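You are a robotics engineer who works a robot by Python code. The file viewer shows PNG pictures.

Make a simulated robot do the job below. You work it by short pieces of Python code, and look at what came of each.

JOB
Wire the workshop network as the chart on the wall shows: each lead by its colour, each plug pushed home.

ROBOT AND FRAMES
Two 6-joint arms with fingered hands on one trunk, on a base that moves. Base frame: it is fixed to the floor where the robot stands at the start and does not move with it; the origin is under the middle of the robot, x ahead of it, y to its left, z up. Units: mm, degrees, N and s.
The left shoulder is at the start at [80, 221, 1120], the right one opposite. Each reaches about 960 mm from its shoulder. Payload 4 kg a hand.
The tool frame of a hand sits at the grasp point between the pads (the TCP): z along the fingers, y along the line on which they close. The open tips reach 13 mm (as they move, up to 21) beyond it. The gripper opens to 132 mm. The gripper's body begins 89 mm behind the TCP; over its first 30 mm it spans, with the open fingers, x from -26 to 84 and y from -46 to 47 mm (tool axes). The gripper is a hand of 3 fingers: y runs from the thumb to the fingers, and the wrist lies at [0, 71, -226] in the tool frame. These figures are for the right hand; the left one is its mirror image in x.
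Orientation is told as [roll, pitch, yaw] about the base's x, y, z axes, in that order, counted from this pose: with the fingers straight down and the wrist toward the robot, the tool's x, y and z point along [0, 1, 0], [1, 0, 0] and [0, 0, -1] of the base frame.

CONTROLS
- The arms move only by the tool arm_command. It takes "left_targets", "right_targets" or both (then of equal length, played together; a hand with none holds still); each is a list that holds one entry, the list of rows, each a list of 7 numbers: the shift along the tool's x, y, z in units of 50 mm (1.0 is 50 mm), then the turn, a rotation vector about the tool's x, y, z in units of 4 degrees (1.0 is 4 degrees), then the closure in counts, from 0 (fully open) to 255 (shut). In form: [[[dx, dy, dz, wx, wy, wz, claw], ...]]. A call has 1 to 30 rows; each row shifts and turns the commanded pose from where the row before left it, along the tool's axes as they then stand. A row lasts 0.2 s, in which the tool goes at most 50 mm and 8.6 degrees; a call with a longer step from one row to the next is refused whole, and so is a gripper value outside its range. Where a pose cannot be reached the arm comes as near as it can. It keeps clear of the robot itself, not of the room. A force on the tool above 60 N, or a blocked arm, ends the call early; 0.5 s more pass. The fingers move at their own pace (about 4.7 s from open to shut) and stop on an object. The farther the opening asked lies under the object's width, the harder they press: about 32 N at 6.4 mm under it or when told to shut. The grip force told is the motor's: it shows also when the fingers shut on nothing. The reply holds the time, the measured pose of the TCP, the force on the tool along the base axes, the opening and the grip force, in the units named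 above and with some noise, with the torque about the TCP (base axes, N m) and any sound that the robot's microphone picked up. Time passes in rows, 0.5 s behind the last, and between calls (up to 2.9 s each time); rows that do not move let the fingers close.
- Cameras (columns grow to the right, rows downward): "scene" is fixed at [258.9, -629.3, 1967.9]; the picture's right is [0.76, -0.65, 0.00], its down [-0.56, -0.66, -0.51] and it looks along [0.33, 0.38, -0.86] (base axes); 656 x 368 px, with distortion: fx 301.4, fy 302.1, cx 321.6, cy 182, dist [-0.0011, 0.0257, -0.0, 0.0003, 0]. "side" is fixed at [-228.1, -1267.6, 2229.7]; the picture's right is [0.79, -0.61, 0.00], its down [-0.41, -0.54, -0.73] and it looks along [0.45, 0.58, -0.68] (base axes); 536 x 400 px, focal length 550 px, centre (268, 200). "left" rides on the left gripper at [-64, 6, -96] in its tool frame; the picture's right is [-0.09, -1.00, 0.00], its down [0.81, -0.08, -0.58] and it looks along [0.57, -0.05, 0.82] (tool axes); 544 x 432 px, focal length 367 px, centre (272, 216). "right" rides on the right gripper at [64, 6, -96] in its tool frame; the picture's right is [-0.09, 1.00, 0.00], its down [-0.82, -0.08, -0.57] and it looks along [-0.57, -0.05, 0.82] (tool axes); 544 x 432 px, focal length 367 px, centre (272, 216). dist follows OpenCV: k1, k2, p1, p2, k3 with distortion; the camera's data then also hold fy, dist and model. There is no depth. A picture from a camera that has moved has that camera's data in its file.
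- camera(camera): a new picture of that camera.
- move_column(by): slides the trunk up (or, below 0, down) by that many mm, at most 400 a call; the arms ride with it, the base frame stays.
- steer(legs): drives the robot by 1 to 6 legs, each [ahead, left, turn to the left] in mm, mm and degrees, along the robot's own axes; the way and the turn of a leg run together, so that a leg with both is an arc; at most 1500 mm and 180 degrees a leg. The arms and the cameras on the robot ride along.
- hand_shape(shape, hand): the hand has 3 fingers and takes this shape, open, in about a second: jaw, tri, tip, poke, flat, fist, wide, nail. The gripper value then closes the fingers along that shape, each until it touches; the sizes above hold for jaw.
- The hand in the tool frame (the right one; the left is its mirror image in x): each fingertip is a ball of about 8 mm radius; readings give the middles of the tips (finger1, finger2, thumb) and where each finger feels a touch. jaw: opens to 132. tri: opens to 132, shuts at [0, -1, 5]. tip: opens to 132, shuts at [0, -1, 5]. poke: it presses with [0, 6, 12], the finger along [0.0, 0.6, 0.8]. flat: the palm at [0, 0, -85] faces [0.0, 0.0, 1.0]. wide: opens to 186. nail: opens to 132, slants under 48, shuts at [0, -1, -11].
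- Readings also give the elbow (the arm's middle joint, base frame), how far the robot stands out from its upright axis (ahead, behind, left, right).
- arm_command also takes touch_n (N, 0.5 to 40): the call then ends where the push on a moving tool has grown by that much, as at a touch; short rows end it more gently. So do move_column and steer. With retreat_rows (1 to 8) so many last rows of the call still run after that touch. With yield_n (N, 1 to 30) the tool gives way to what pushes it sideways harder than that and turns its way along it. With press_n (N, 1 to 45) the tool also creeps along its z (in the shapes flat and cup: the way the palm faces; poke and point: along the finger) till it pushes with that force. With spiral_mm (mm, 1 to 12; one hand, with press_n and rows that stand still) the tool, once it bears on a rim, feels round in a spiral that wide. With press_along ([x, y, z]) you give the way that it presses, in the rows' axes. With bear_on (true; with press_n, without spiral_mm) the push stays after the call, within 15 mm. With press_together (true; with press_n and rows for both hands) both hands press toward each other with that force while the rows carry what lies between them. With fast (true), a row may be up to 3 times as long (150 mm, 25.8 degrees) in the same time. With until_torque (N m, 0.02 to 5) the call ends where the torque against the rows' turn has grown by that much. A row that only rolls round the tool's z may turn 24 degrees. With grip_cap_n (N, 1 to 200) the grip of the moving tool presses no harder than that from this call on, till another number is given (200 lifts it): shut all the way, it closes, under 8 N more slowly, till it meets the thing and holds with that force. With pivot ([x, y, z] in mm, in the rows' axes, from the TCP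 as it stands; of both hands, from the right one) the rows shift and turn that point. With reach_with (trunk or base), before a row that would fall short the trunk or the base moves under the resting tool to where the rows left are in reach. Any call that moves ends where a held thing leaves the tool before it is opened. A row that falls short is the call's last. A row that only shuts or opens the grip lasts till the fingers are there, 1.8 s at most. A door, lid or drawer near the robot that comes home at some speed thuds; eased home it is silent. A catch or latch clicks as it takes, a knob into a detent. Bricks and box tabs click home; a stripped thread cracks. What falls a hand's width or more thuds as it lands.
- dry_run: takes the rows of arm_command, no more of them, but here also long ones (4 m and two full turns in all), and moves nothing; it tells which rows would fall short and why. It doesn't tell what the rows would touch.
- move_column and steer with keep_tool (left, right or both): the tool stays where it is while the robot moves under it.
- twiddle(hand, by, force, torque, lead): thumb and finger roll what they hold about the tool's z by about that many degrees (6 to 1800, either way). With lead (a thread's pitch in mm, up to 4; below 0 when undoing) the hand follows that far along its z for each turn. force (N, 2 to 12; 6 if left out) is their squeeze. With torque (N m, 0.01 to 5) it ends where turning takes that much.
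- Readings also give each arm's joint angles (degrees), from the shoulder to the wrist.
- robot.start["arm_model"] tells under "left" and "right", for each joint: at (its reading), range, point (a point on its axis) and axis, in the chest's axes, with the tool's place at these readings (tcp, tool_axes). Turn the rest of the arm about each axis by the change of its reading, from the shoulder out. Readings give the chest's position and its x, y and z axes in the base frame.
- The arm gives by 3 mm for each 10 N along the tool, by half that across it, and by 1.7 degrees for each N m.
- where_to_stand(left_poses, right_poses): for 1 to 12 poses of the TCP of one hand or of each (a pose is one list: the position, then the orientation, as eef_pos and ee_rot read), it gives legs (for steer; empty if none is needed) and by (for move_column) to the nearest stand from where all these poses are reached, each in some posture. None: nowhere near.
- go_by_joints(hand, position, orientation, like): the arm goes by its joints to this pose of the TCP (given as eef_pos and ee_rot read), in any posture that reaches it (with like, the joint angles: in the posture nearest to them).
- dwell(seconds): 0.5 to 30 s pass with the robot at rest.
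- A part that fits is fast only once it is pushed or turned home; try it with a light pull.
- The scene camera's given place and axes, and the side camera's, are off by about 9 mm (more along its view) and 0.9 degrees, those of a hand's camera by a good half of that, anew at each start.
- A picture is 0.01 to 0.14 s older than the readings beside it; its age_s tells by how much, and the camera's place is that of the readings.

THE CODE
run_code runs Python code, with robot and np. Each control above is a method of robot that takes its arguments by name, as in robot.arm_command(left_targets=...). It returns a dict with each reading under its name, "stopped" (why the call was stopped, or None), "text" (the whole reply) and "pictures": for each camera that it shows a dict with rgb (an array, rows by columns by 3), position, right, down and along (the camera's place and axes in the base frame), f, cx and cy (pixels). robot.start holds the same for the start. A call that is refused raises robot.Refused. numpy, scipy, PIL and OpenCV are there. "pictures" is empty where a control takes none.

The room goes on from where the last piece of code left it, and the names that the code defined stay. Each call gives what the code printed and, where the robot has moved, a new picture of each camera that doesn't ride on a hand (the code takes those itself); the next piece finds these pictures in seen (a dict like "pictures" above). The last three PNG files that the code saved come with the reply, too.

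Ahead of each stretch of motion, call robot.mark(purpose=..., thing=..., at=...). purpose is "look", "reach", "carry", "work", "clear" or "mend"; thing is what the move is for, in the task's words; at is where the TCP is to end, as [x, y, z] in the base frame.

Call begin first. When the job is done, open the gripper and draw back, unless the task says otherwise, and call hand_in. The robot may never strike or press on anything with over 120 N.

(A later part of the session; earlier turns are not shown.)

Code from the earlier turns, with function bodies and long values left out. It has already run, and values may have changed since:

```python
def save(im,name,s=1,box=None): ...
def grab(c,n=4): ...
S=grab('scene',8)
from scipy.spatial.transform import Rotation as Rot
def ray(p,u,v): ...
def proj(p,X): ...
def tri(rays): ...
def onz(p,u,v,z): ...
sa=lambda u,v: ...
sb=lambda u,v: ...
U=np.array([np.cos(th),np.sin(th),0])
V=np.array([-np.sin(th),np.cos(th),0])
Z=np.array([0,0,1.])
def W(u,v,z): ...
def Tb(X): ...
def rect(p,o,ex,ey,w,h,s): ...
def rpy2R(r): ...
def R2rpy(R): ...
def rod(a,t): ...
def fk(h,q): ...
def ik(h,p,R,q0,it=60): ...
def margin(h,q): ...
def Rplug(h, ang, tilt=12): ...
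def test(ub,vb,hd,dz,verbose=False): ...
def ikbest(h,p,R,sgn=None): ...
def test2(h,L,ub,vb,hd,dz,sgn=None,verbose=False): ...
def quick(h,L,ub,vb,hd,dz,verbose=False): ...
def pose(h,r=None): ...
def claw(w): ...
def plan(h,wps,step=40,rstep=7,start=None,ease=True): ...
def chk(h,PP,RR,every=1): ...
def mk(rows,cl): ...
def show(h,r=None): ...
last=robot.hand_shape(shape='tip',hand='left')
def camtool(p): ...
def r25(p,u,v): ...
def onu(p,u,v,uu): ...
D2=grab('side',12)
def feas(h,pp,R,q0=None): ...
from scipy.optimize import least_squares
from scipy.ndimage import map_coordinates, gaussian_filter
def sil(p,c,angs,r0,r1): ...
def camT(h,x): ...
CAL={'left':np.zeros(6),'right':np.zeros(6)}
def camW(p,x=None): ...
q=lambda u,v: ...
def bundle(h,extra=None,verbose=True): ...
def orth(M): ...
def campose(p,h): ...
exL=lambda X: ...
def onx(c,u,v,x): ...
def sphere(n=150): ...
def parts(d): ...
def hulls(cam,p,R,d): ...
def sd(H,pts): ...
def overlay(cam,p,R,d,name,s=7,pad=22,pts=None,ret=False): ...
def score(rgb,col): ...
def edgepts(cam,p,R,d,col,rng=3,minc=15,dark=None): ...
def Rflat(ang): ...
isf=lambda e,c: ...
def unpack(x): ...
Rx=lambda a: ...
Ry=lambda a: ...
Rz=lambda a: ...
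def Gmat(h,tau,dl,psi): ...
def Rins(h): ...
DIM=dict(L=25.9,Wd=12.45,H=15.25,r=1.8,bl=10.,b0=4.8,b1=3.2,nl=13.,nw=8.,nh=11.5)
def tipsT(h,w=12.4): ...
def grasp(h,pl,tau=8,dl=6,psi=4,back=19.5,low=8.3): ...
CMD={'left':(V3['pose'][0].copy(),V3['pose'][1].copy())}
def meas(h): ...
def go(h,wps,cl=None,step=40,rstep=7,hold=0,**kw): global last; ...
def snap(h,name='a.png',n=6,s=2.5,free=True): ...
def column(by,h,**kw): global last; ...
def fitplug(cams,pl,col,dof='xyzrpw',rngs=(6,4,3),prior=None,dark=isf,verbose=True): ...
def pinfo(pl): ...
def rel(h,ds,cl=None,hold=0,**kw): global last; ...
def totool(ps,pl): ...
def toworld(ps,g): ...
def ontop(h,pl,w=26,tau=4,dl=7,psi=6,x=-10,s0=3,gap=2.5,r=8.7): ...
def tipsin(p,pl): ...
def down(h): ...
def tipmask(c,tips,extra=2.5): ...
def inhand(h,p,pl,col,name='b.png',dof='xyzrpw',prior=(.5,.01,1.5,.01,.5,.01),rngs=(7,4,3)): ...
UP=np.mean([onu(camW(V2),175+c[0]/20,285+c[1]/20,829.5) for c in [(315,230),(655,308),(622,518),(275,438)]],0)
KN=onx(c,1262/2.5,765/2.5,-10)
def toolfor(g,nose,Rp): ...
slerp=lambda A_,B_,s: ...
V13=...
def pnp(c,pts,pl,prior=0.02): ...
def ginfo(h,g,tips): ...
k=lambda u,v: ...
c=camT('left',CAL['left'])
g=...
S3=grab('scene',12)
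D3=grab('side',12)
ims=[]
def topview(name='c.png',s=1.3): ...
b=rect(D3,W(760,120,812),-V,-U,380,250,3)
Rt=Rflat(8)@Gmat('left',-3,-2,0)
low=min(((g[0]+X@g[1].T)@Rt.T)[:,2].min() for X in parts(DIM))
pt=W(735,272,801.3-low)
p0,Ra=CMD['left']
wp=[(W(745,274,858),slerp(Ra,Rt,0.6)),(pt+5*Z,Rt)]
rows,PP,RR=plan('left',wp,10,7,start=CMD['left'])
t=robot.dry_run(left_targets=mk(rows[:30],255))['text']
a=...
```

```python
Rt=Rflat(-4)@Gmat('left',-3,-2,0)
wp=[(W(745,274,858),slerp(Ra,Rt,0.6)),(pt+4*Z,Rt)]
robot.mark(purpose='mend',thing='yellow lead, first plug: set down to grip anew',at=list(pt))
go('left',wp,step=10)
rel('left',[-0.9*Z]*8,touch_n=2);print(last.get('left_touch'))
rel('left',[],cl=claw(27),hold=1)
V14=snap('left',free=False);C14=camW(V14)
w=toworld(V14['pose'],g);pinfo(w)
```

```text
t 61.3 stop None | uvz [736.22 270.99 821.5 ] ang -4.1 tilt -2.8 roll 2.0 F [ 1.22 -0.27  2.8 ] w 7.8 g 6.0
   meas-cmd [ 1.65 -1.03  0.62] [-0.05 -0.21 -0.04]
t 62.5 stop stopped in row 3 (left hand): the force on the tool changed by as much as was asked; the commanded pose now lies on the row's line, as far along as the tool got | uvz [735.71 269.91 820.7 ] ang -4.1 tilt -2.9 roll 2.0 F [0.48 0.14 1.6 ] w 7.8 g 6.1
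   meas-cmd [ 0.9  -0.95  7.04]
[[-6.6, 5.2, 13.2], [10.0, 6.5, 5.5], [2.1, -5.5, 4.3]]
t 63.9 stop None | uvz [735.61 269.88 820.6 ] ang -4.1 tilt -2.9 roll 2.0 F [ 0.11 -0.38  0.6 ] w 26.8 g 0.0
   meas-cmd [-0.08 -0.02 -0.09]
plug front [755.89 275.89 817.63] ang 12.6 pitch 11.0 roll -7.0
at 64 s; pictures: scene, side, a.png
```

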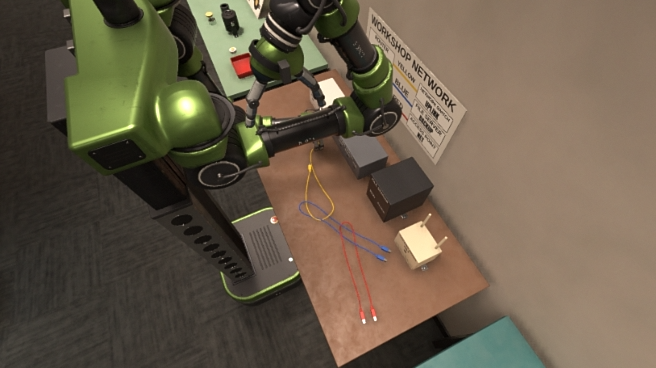

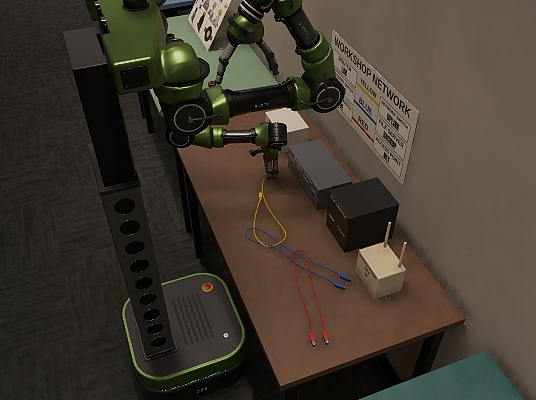

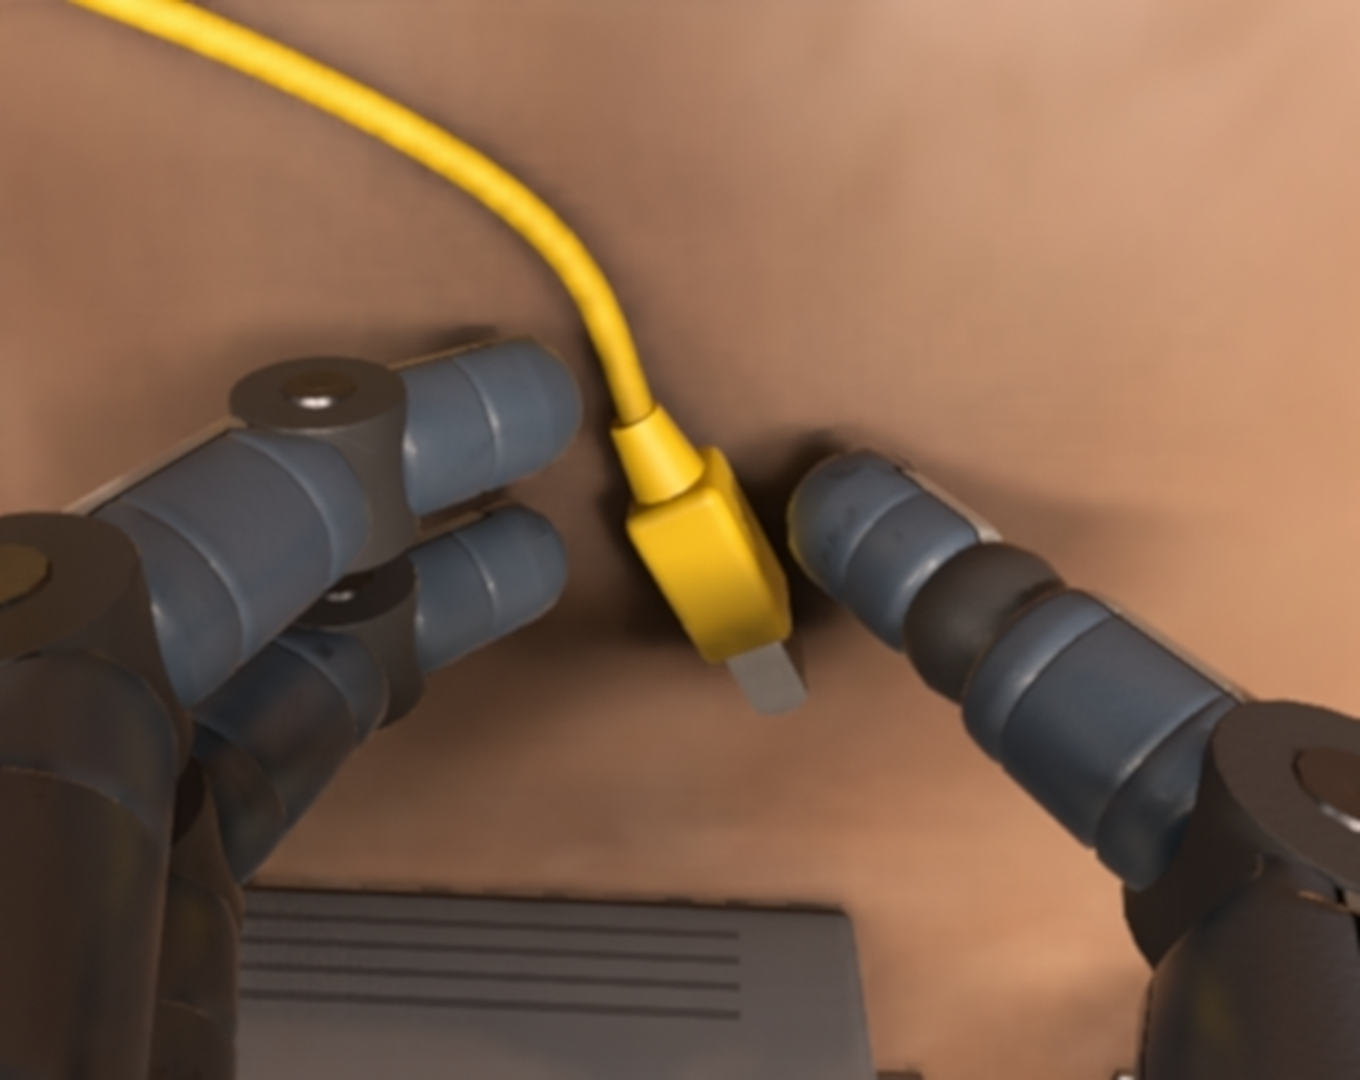

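```python
def guess(C,rear,front,ztop=816.5,H=15.25):
    a=onz(C,rear[0]/2.5,rear[1]/2.5,ztop);b=onz(C,front[0]/2.5,front[1]/2.5,ztop);d=Tb(b-a);ang=np.degrees(np.arctan2(d[1],d[0]));R=Rflat(ang)
    print('guess len %.1f ang %.1f'%(np.linalg.norm(d),ang));return (a+b)/2+13*R[:,0]-H/2*Z,R
A8,E=fitplug([C14],guess(C14,(668,505),(752,650)),'yellow','xyzw');pinfo(A8);overlay(C14,*A8,DIM,'b.png',pts=E[0]);print(tipsin(V14,A8))
def thumbat(h,pl,pos,w=27,tau=2,dl=0,psi=6):
    G=Gmat(h,tau,dl,psi);t=tipsT(h,w)@G.T;o=np.array(pos)-t[2]
    return pl[0]+pl[1]@o,pl[1]@G
H2=DIM['H']/2
a=thumbat('left',A8,(-13,6.2-22.5,H2-11.5));b=thumbat('left',A8,(-13,6.2-6,H2-20.5))
print(feas('left',Tb(a[0]),a[1]),feas('left',Tb(b[0]),b[1]))
```

```text
guess len 25.2 ang 27.7
fit xyzw [0.85 0.62 0.47 0.45] res 0.22 [118]
plug front [758.87 281.41 808.4 ] ang 27.2 pitch 0.0 roll 0.0
crop 222 138 7
[[-47.   10.3  -7.3]
 [-26.6  23.4  -5.6]
 [-14.  -20.5  -7.4]]
(array([ -19.,    8.,    0.,   80.,  -33., -112.,  -55.]), np.float64(0.0)) (array([ -21.,   10.,    0.,   80.,  -33., -114.,  -55.]), np.float64(0.0))
at 64 s; pictures: b.png
```

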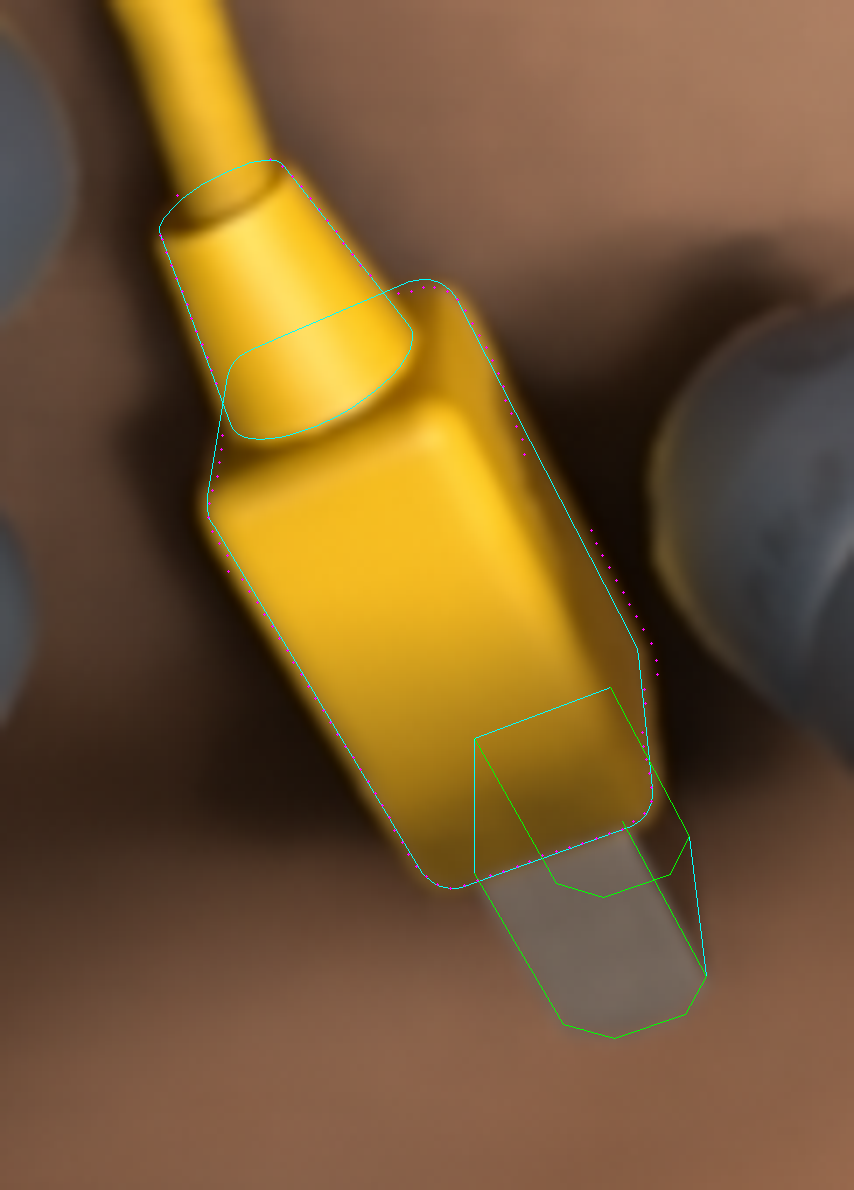

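```python
a=thumbat('left',A8,(-13.5,6.2-23,H2-11.5),psi=8)
robot.mark(purpose='work',thing='yellow lead, first plug: tip it flat',at=list(b[0]))
go('left',[a],step=5,rstep=7)
prof=np.array([(-23,11.5),(-21,12.6),(-19,14.2),(-17,15.8),(-15,17.1),(-13,18.2),(-11,19),(-9,19.7),(-7,20.2)]);n=A8[1][:,1]
rel('left',[x*n+y*Z for x,y in np.diff(prof,axis=0)])
V15=snap('left');print(tipsin(V15,A8),last.get('left_touch'))
save(V15['rgb'],'b.png',6,(160,100,360,280))
```

```text
t 65.2 stop None | uvz [745.83 270.54 816.9 ] ang 19.2 tilt 1.7 roll -0.1 F [-0.13  0.8  -0.2 ] w 27.2 g 0.0
   meas-cmd [-0.33  2.09  0.13] [0.02 0.25 0.04]
t 67.2 stop None | uvz [752.82 253.51 825.  ] ang 19.2 tilt 1.7 roll -0.1 F [ 0.34 -0.11 -0.1 ] w 27.3 g 0.1
   meas-cmd [-0.24  0.19 -0.06]
[[-31.7  40.3 -10.6]
 [ -7.8  44.3 -10.8]
 [-13.7  -1.  -13.2]] None
at 67 s; pictures: scene, side, a.png, b.png
```

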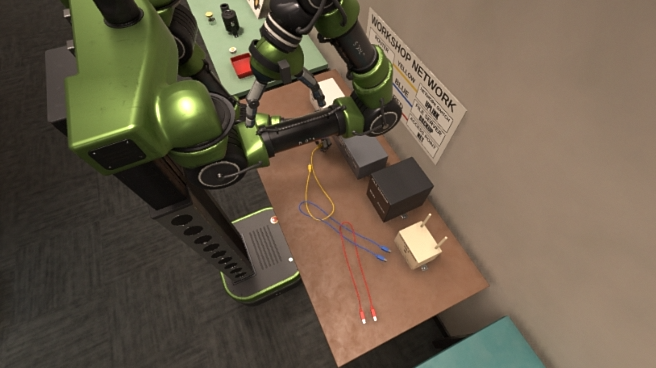

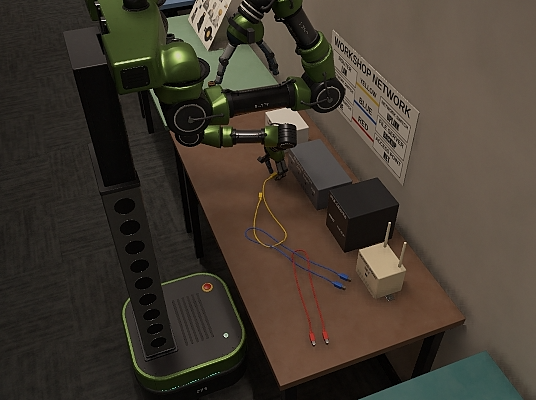

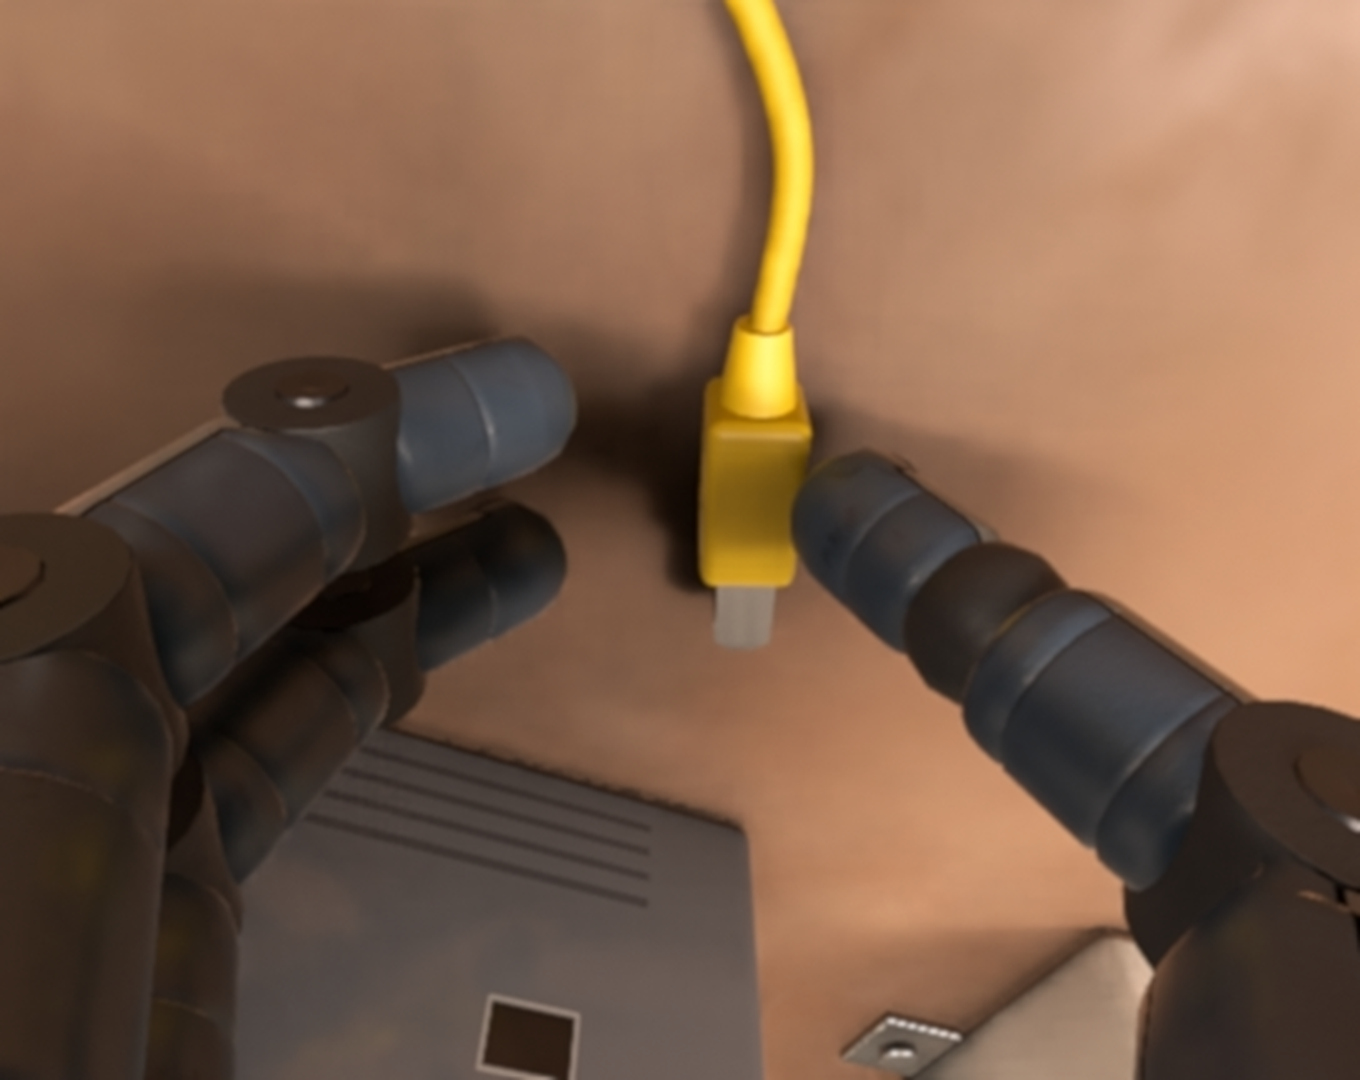

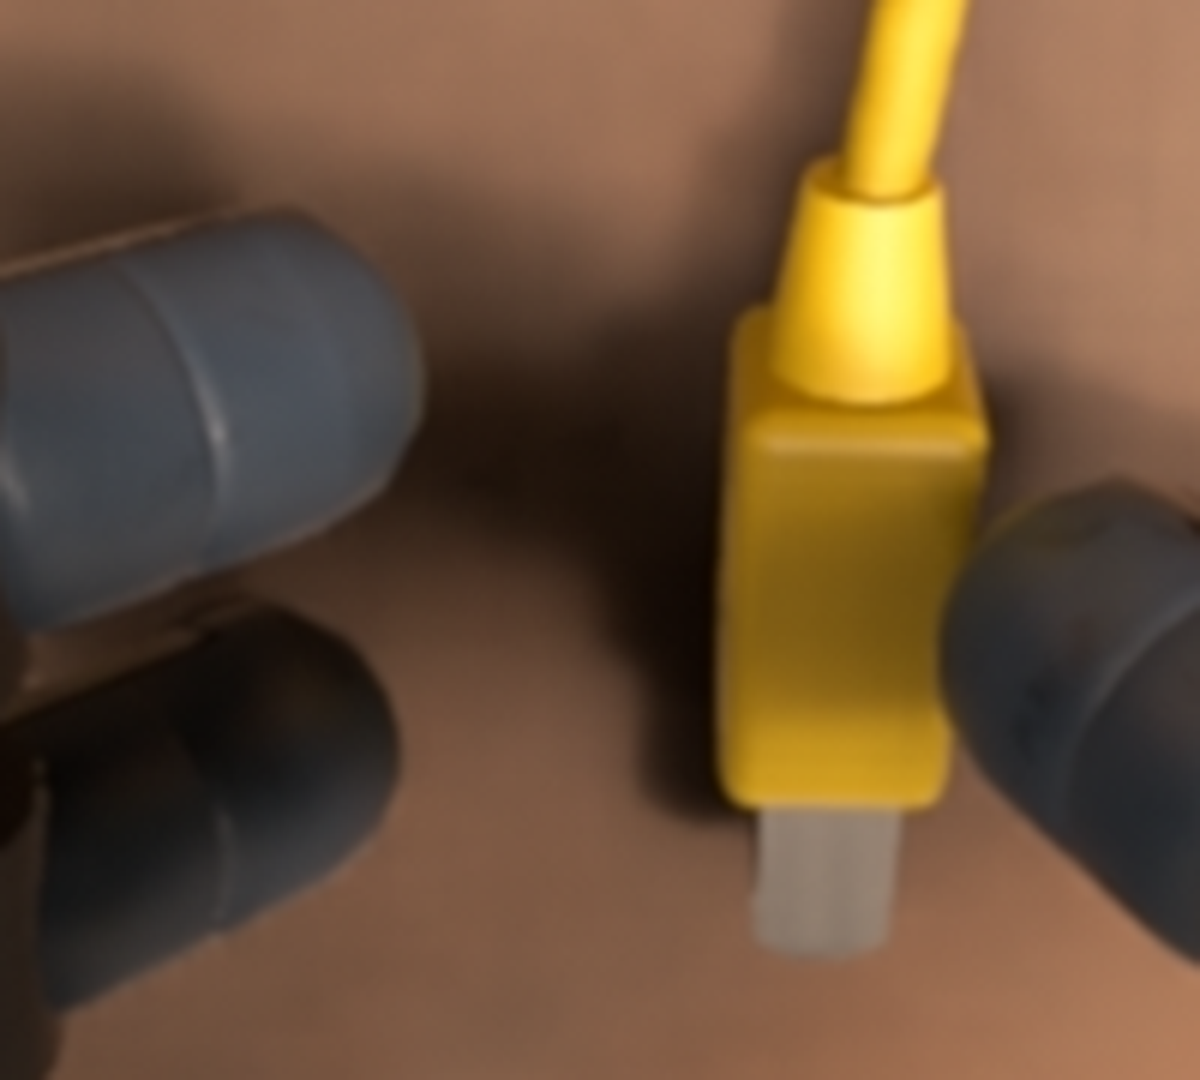

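```python
C15=camW(V15);A9,E=fitplug([C15],guess(C15,(764,425),(750,588)),'yellow','xyzw');pinfo(A9);print(tipsin(V15,A9))
def pick(h,pl,col,psnap,tau=8,dl=4,psi=2,back=16.0,cap=10,via=None,step=5):
    gp,gR,tt=grasp(h,pl,tau,dl,psi,back,9.0);print(tt)
    gp=gp+CMD[h][0]-psnap['pose'][0]
    go(h,(via or [])+[(gp+1.8*Z,gR)],step=step,rstep=5)
    rel(h,[-0.6*Z]*8,touch_n=2);print(last.get(h+'_touch'))
    Va=snap(h,None,free=False);pa,E=fitplug([camW(Va)],pl,col,'xyzw',dark=tipmask(camT(h,CAL[h]),Va['tips']));pinfo(pa);print(tipsin(Va,pa))
    return Va,pa
robot.mark(purpose='reach',thing='yellow lead, first plug',at=list(grasp('left',A9)[0]))
Va,pa=pick('left',A9,'yellow',V15)
save(Va['rgb'],'a.png',6,(160,100,360,280))
```

```text
guess len 25.9 ang 23.0
fit xyzw [ 0.35  0.25  0.06 -0.04] res 0.21 [121]
plug front [765.39 270.87 808.82] ang 23.0 pitch 0.0 roll 0.0
[[-30.6  30.3 -10.1]
 [ -6.4  32.5 -10.4]
 [-15.6 -12.2 -12.7]]
[[-28.71  13.91  -1.38]
 [ -4.56  14.75  -4.77]
 [-16.   -14.75  -5.78]]
t 68.7 stop None | uvz [751.05 263.62 819.  ] ang 20.8 tilt 8.1 roll -3.6 F [0.09 0.76 0.  ] w 27.3 g 0.0
   meas-cmd [ 0.71  0.15 -0.19] [-0.31 -0.2  -0.35]
t 70.6 stop stopped in row 7 (left hand): the force on the tool changed by as much as was asked; the commanded pose now lies on the row's line, as far along as the tool got | uvz [750.09 262.61 816.8 ] ang 20.6 tilt 7.9 roll -3.6 F [ 0.18 -0.26  1.5 ] w 27.0 g 0.1
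   meas-cmd [0.44 0.39 2.68]
[[-15.7, 20.0, 14.5], None, None]
fit xyzw [ 0.29  0.82 -0.03 -0.03] res 0.11 [129]
plug front [765.97 270.23 808.85] ang 23.1 pitch 0.0 roll 0.0
[[-28.7  19.8   0.2]
 [ -4.6  21.4  -2.7]
 [-15.5 -22.8  -6.4]]
at 71 s; pictures: scene, side, a.png
```

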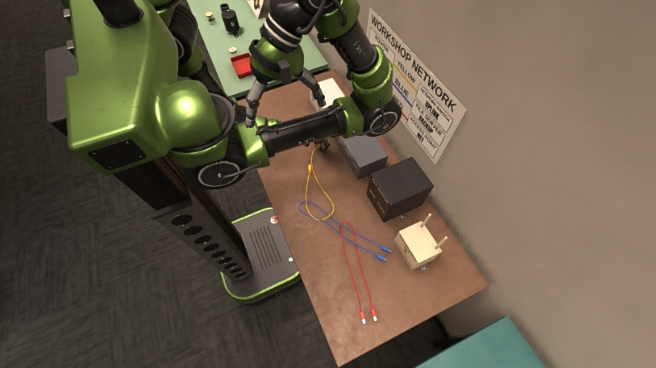

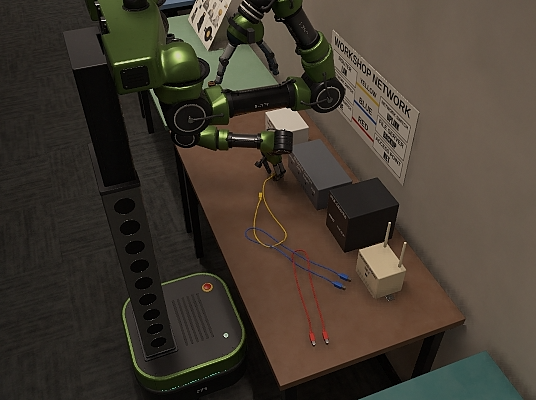

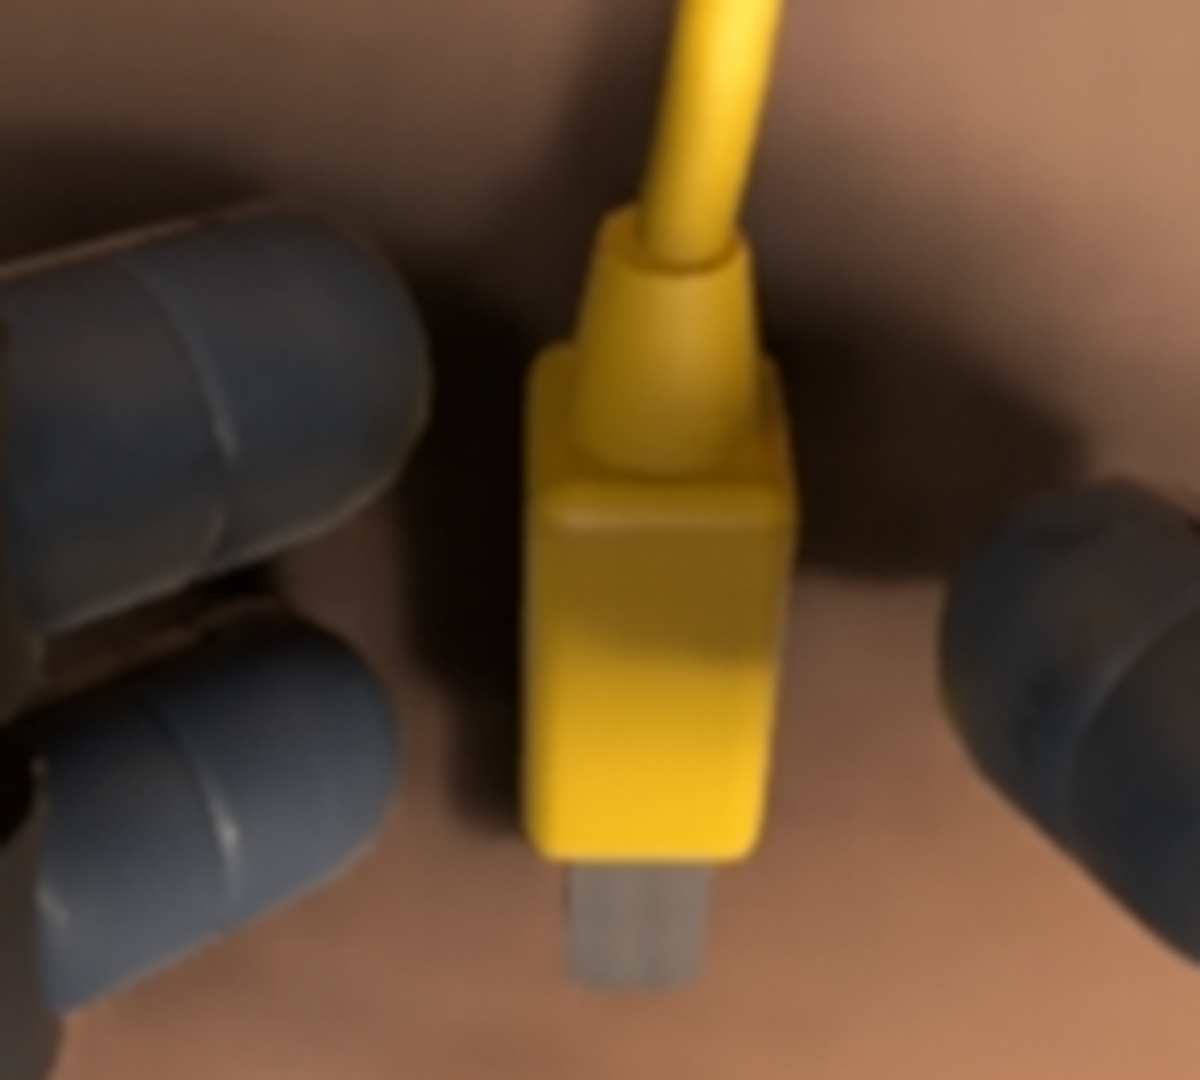

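```python
rel('left',[],cl=255,hold=1,grip_cap_n=10)
print(last['left_fingertips'],last.get('left_touch'))
V16=snap('left',None,free=False)
g=inhand('left',V16,totool(Va['pose'],pa),'yellow')
```

```text
t 72.3 stop None | uvz [749.82 262.84 816.4 ] ang 20.6 tilt 8.0 roll -3.6 F [-0.03  0.1  -0.7 ] w 8.1 g 10.0
   meas-cmd [-0.54  0.68 -0.85]
[[-12.2, 11.0, 4.8], [12.3, 10.0, 5.0], [0.0, -13.3, 3.0]] [[-8.9, 6.8, 5.9], [10.8, 5.2, 4.2], [1.7, -7.3, 3.9]]
fit xyzrpw [ 0.01 -1.13 -2.23 -3.53 -0.18 -2.42] res 0.29 [55]
in hand: front [15.51 -1.53  8.72] psi,tau,delta [5.27 7.86 7.14] 
tips in plug frame [[-28.8, 10.3, 1.5], [-4.6, 11.5, -1.8], [-15.3, -12.4, -5.0]]
crop 228 115 7
at 72 s; pictures: scene, side, b.png
```

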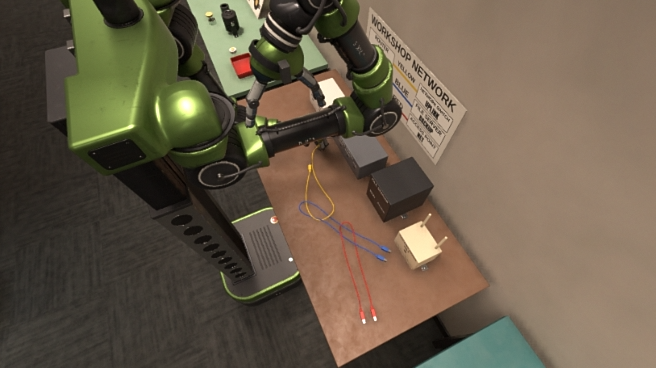

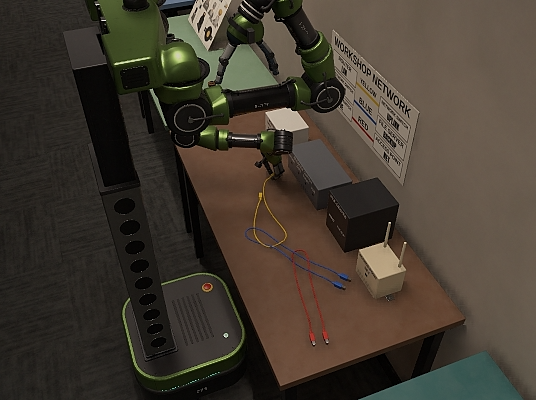

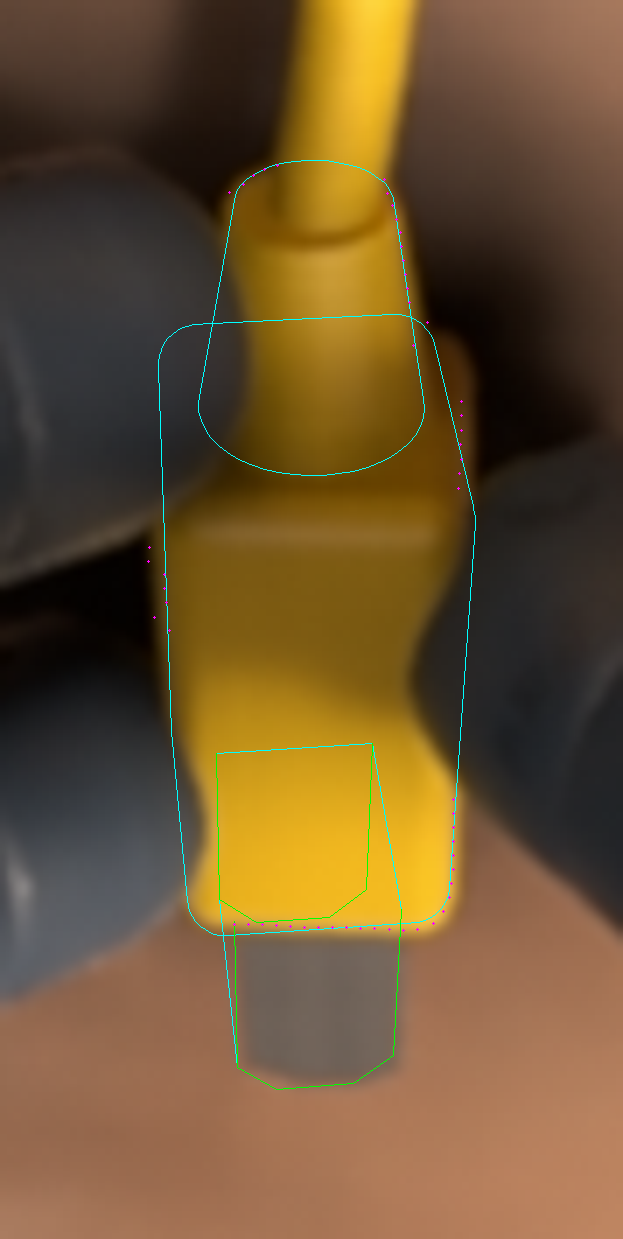

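```python
def score(rgb,col):
    R_,G_,B_=[rgb[...,i]+3 for i in range(3)]
    if col=='yellow': return 0.33-B_/R_
    if col=='blue': return (B_-R_)/(B_+R_)-0.22
    if col=='red': return 0.47-G_/R_
def edgepts(cam,p,R,d,col,rng=3,minc=15,dark=None):
    Hs=hulls(cam,p,R,d);out=[];im=cam['rgb']
    for j in (0,1):
        vs=Hs[j].points[Hs[j].vertices];vs=np.vstack([vs,vs[:1]]);s=np.r_[0,np.cumsum(np.linalg.norm(np.diff(vs,axis=0),axis=1))]
        f=lambda t:np.array([np.interp(t%s[-1],s,vs[:,k]) for k in (0,1)])
        for t in np.arange(0,s[-1],1.5):
            x=f(t);tg=f(t+.7)-f(t-.7);n=np.array([tg[1],-tg[0]]);n/=np.linalg.norm(n)
            if sd(Hs[1-j],x[None])[0]<1.0 or min(x)<5 or x[0]>539 or x[1]>427: continue
            rr=np.arange(-rng-2.5,rng+2.5,0.1);v=np.stack([map_coordinates(im[...,k],[x[1]+rr*n[1]-.5,x[0]+rr*n[0]-.5],order=1) for k in range(3)],1)
            sc=score(v,col);cand=[i for i in range(25,len(rr)-26) if sc[i]>0>=sc[i+1] and sc[i-20]>0 and sc[i+20]<0]
            if not cand: continue
            i=min(cand,key=lambda i:abs(rr[i]))
            for it in range(2):
                a,b=v[max(i-22,0)],v[min(i+22,len(rr)-1)]
                w=(v-a)@(b-a)/max((b-a)@(b-a),1);lo=max(i-20,0);i=lo+int(np.argmin(abs(w[lo:i+20]-.5)))
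            if np.linalg.norm(b-a)<minc: continue
            e=x+rr[i]*n
            if dark is not None and dark(e,b): continue
            out.append(e)
    return np.array(out)
for Vv,pl in ((Va,pa),(V15,A9),(V14,A8)):
    x_,E=fitplug([camW(Vv)],pl,'yellow','xyzrpw',dark=tipmask(camT('left',CAL['left']),Vv['tips']));pinfo(x_)
g=inhand('left',V16,totool(Va['pose'],pa),'yellow')
```

```text
fit xyzrpw [-2.71  0.41 -3.15 -1.84 -3.44  0.26] res 0.23 [132]
plug front [763.64 268.72 811.22] ang 22.7 pitch -3.4 roll 1.9
fit xyzrpw [-1.01  0.36 -1.43 -3.06  1.18  0.73] res 0.26 [127]
plug front [764.66 270.   810.52] ang 22.3 pitch 1.2 roll 3.1
fit xyzrpw [-0.8  -0.34 -1.3   3.88 -1.66  0.42] res 0.30 [113]
plug front [758.04 281.27 809.33] ang 26.9 pitch -1.7 roll -3.9
fit xyzrpw [-0.53 -1.03 -2.93 -6.58  0.4  -1.8 ] res 0.36 [52]
in hand: front [15.11 -1.34  7.81] psi,tau,delta [ 5.03  7.09 10.16] 
tips in plug frame [[-28.2, 10.2, 2.6], [-3.9, 11.4, -0.4], [-14.8, -12.3, -4.9]]
crop 227 115 7
at 72 s; pictures: b.png
```

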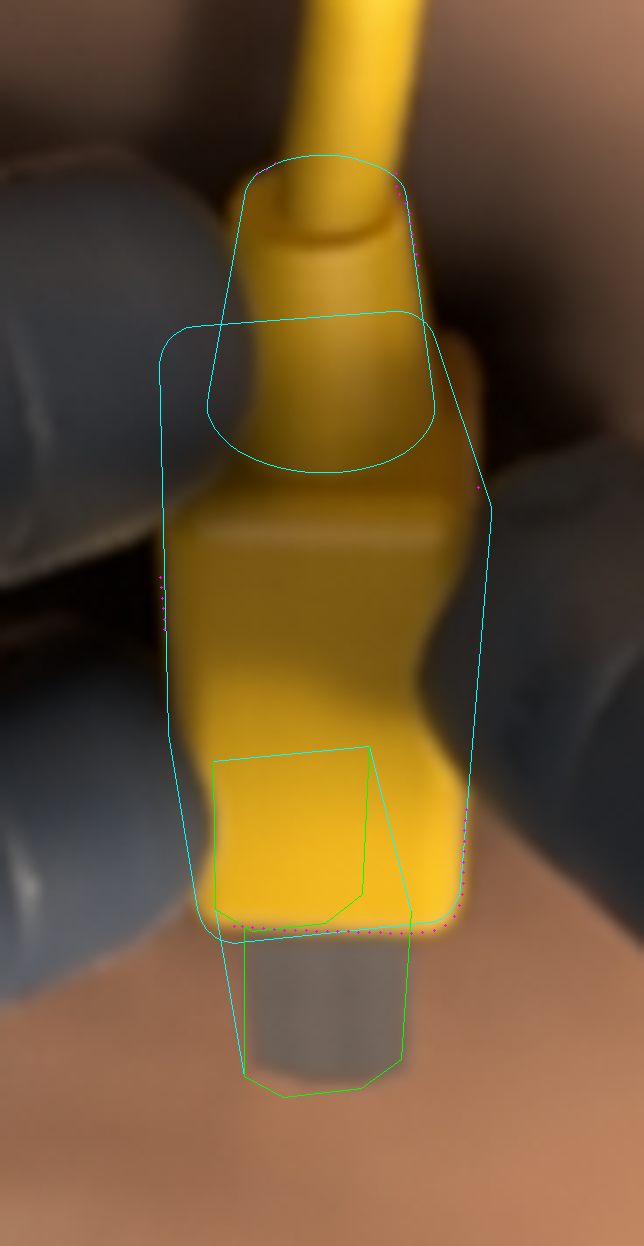

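```python
def manfit(h,p,g,k,body=(),boot=(),nose=(),pts=(),prior=(.7,.01,.7,.02,.15,.01),name='b.png',c=None):
    if c is None: c=camT(h,CAL[h]);c['rgb']=p['rgb']
    L=[np.array([k(*x) for x in l]).reshape(-1,2) for l in (body,boot,nose)]
    def un(f):
        R=g[1]@Rot.from_rotvec(np.radians(f[3:])).as_matrix();cc=np.array([-13.,0,0]);return g[0]+g[1]@(f[:3]+cc)-R@cc,R
    def res(f):
        q=un(f);Hs=hulls(c,*q,DIM);o=[sd(H,l) for H,l in zip(Hs,L) if len(l)]
        for X,uv in pts:o.append(proj(c,q[0]+q[1]@np.array(X))[0]-k(*uv))
        return np.concatenate(o+[f*np.array(prior)*0.5])
    s=least_squares(res,np.zeros(6));print(s.x,'res',s.fun[:-6].round(1));q=un(s.x);ginfo(h,q,p['tips'])
    if name: overlay(c,*q,DIM,name,pts=np.vstack(L))
    return q
g=manfit('left',V16,totool(Va['pose'],pa),lambda u,v:(227+u/7,115+v/7),body=[(440,330),(480,370),(483,450),(467,810),(461,890),(400,936),(260,928),(157,540),(163,620),(198,905)],boot=[(400,200),(428,310),(228,210)],nose=[(244,950),(247,1050),(412,950),(408,1060)])
p1,R1=toolfor(g,(800,UP[1],860),Rins('left')@Rx(8));p0,Ra=CMD['left']
wp=[(p0+16*Z,Ra),(p0+33*Z+4*U,slerp(Ra,R1,0.35)),(p1,R1)]
rows,PP,RR=plan('left',wp,10,7,start=CMD['left']);t=robot.dry_run(left_targets=mk(rows[:30],255))['text'];print(t)
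print([round((p+R@KN)[2]-9.4) for p,R in zip(PP,RR)]);chk('left',PP,RR,3)
```

```text
[-2.99 -0.94 -4.71 -4.17  1.9  -2.72] res [-0.9  3.   0.4 -0.5 -0.6  1.9 -0.9  1.5  1.1 -0.3 -1.   0.5 -0.1 -1.7 -0.4 -0.4 -0.4]
in hand: front [12.94 -1.52  5.38] nose [25.81 -2.59  6.83] psi,tau,delta [5.57 5.73 7.62] 
tips in plug frame [[-26.0, 10.0, 3.6], [-1.6, 11.4, 1.2], [-12.1, -12.6, -2.6]]
crop 227 109 7
every row is in reach
left fingertips at the last pose, as now bent (base frame): [[803.0, 40.0, 870.0], [826.0, 35.0, 872.0], [819.0, 45.0, 849.0]]
[853, 858, 865, 871, 873, 871, 868, 863, 859, 855, 850, 846, 841, 836, 831, 826, 821, 819]
0 [751. 264. 817.] [ -23.    8.    0.   80.  -38. -112.  -50.] 0.0
3 [751. 264. 836.] [ -23.    7.    0.   84.  -39. -114.  -52.] 0.0
6 [753. 264. 847.] [ -14.    1.    0.   96.  -26. -105.  -62.] 0.0
9 [757. 264. 853.] [ -3.  -2.   0.  99.  -8. -95. -74.] 0.0
12 [762. 266. 858.] [  7.  -2.   0.  94.  10. -88. -88.] 0.0
15 [770. 268. 861.] [  16.    3.    0.   82.   28.  -85. -103.] 0.0
17 [773. 269. 861.] [  18.    6.    0.   74.   36.  -84. -110.] 0.0
at 72 s; pictures: scene, side, b.png
```

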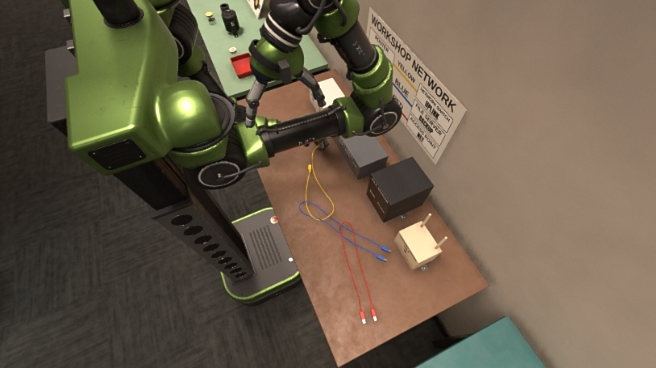

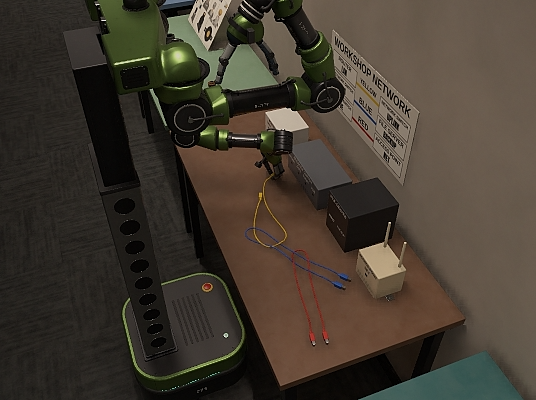

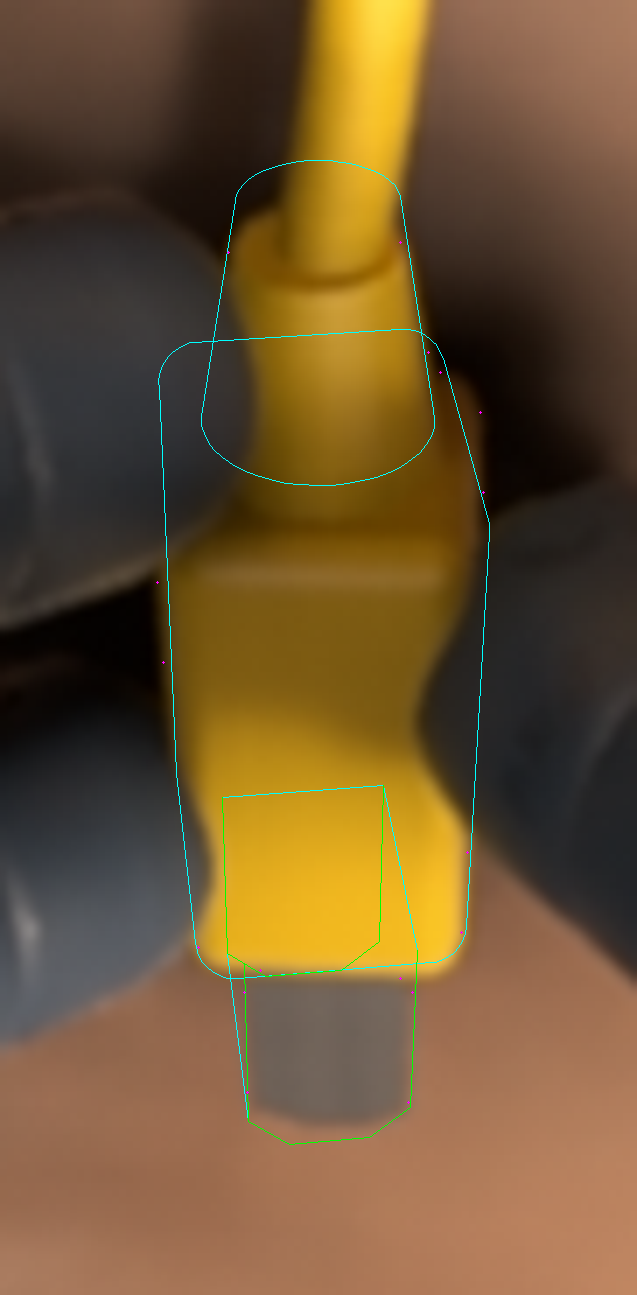

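```python
g0=totool(Va['pose'],pa);g0=(g0[0],g0[1]@Rx(9))
g=manfit('left',V16,g0,lambda u,v:(227+u/7,115+v/7),body=[(440,330),(480,370),(483,450),(467,810),(461,890),(400,936),(260,928),(157,540),(163,620),(198,905)],boot=[(400,200),(428,310),(228,210)],nose=[(244,950),(247,1050),(412,950),(408,1060),(330,1084)])
g2=inhand('left',V16,g,'yellow',name=None,rngs=(2,))
```

```text
[-0.83 -2.25 -3.07  0.02 -2.51 -4.16] res [-0.8 -0.2  0.5  0.4  0.8 -0.3  0.   0.3  0.4 -0.4  0.2  1.1  1.2 -0.3  0.3 -1.1  0.   0.1]
in hand: front [14.71 -2.63  7.87] nose [27.43 -4.05 10.15] psi,tau,delta [ 5.27 10.7  -5.39] 
tips in plug frame [[-28.4, 10.7, 0.7], [-4.2, 12.0, -3.5], [-14.1, -12.4, -1.0]]
crop 227 116 7
fit xyzrpw [-0.14 -0.09  0.01 -2.42 -0.05  0.12] res 0.08 [35]
in hand: front [14.56 -2.69  7.86] psi,tau,delta [ 5.6  10.51 -2.94] 
tips in plug frame [[-28.2, 10.8, 1.2], [-4.1, 12.2, -3.0], [-14.0, -12.3, -1.6]]
at 72 s; pictures: b.png
```

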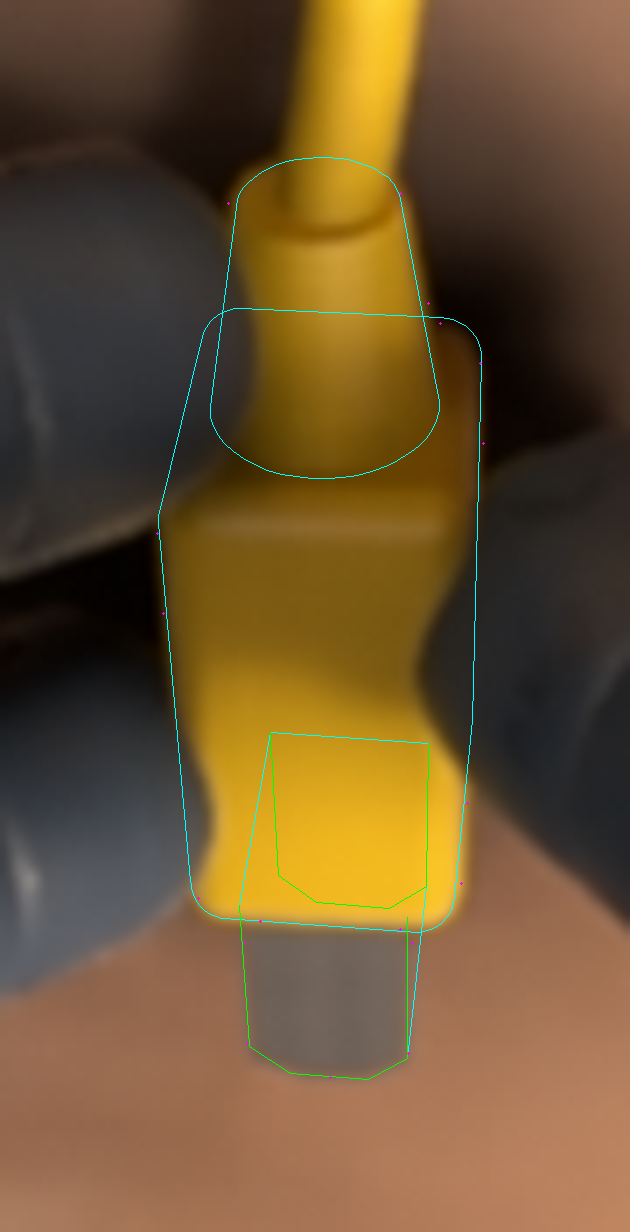

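```python
g=(np.array([15.3,-2.6,9.]),Gmat('left',9,-3.5,5.3).T)
KN=onx(camT('left',CAL['left']),1268/2.5,765/2.5,-10);KN[0]=0
for e in (7,9,11):
    p,R=toolfor(g,UP,Rins('left')@Rx(e));print(e,'knuckle bottom',(p+R@KN)[2]-9.4,Tb(p))
p1,R1=toolfor(g,(810,UP[1],857),Rins('left')@Rx(11));p0,Ra=CMD['left']
wp=[(p0+16*Z,Ra),(p0+33*Z+4*U,slerp(Ra,R1,0.35)),(p1,R1)]
rows,PP,RR=plan('left',wp,10,7,start=CMD['left']);t=robot.dry_run(left_targets=mk(rows[:30],255))['text'];print(t)
print(feas('left',Tb(p1)+[33,0,-5],R1,[20,5,0,70,40,-85,-110]))
if t.startswith('every'):
    robot.mark(purpose='carry',thing='yellow lead, first plug, to switch UPLINK',at=list(toolfor(g,UP,Rins('left')@Rx(9))[0]))
    go('left',wp,step=10)
    V17=snap('left');print(last['left_fingertips'],last.get('left_touch'))
    g2=inhand('left',V17,g,'yellow',rngs=(3,2))
```

```text
7 knuckle bottom 799.3975998620084 [799.84 272.26 852.97]
9 knuckle bottom 801.2131818769866 [799.84 272.21 853.2 ]
11 knuckle bottom 803.0787668003235 [799.84 272.15 853.42]
every row is in reach
left fingertips at the last pose, as now bent (base frame): [[810.0, 42.0, 868.0], [834.0, 37.0, 871.0], [826.0, 44.0, 846.0]]
(array([  19.,   14.,    0.,   56.,   45.,  -79., -117.]), np.float64(0.0))
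t 77.4 stop None | uvz [779.91 273.61 859.6 ] ang 7.9 tilt 6.9 roll 80.5 F [-0.12 -0.66  0.  ] w 7.9 g 9.4
   meas-cmd [-0.46  2.07  0.16] [-0.02  0.05  0.04]
[[-12.2, 11.0, 4.8], [12.3, 10.0, 5.0], [-0.3, -14.2, 4.1]] [[-9.8, 7.0, 5.7], [11.0, 5.1, 5.5], [0.6, -6.1, 4.8]]
fit xyzrpw [ 0.52 -0.38  0.19 -2.98 -0.72 -0.43] res 0.11 [84]
in hand: front [15.71 -3.15  9.39] psi,tau,delta [ 6.23  9.41 -0.42] 
tips in plug frame [[-29.7, 11.0, -0.1], [-5.5, 12.6, -3.9], [-15.3, -12.8, -2.5]]
crop 231 116 7
at 77 s; pictures: scene, side, a.png, b.png
```

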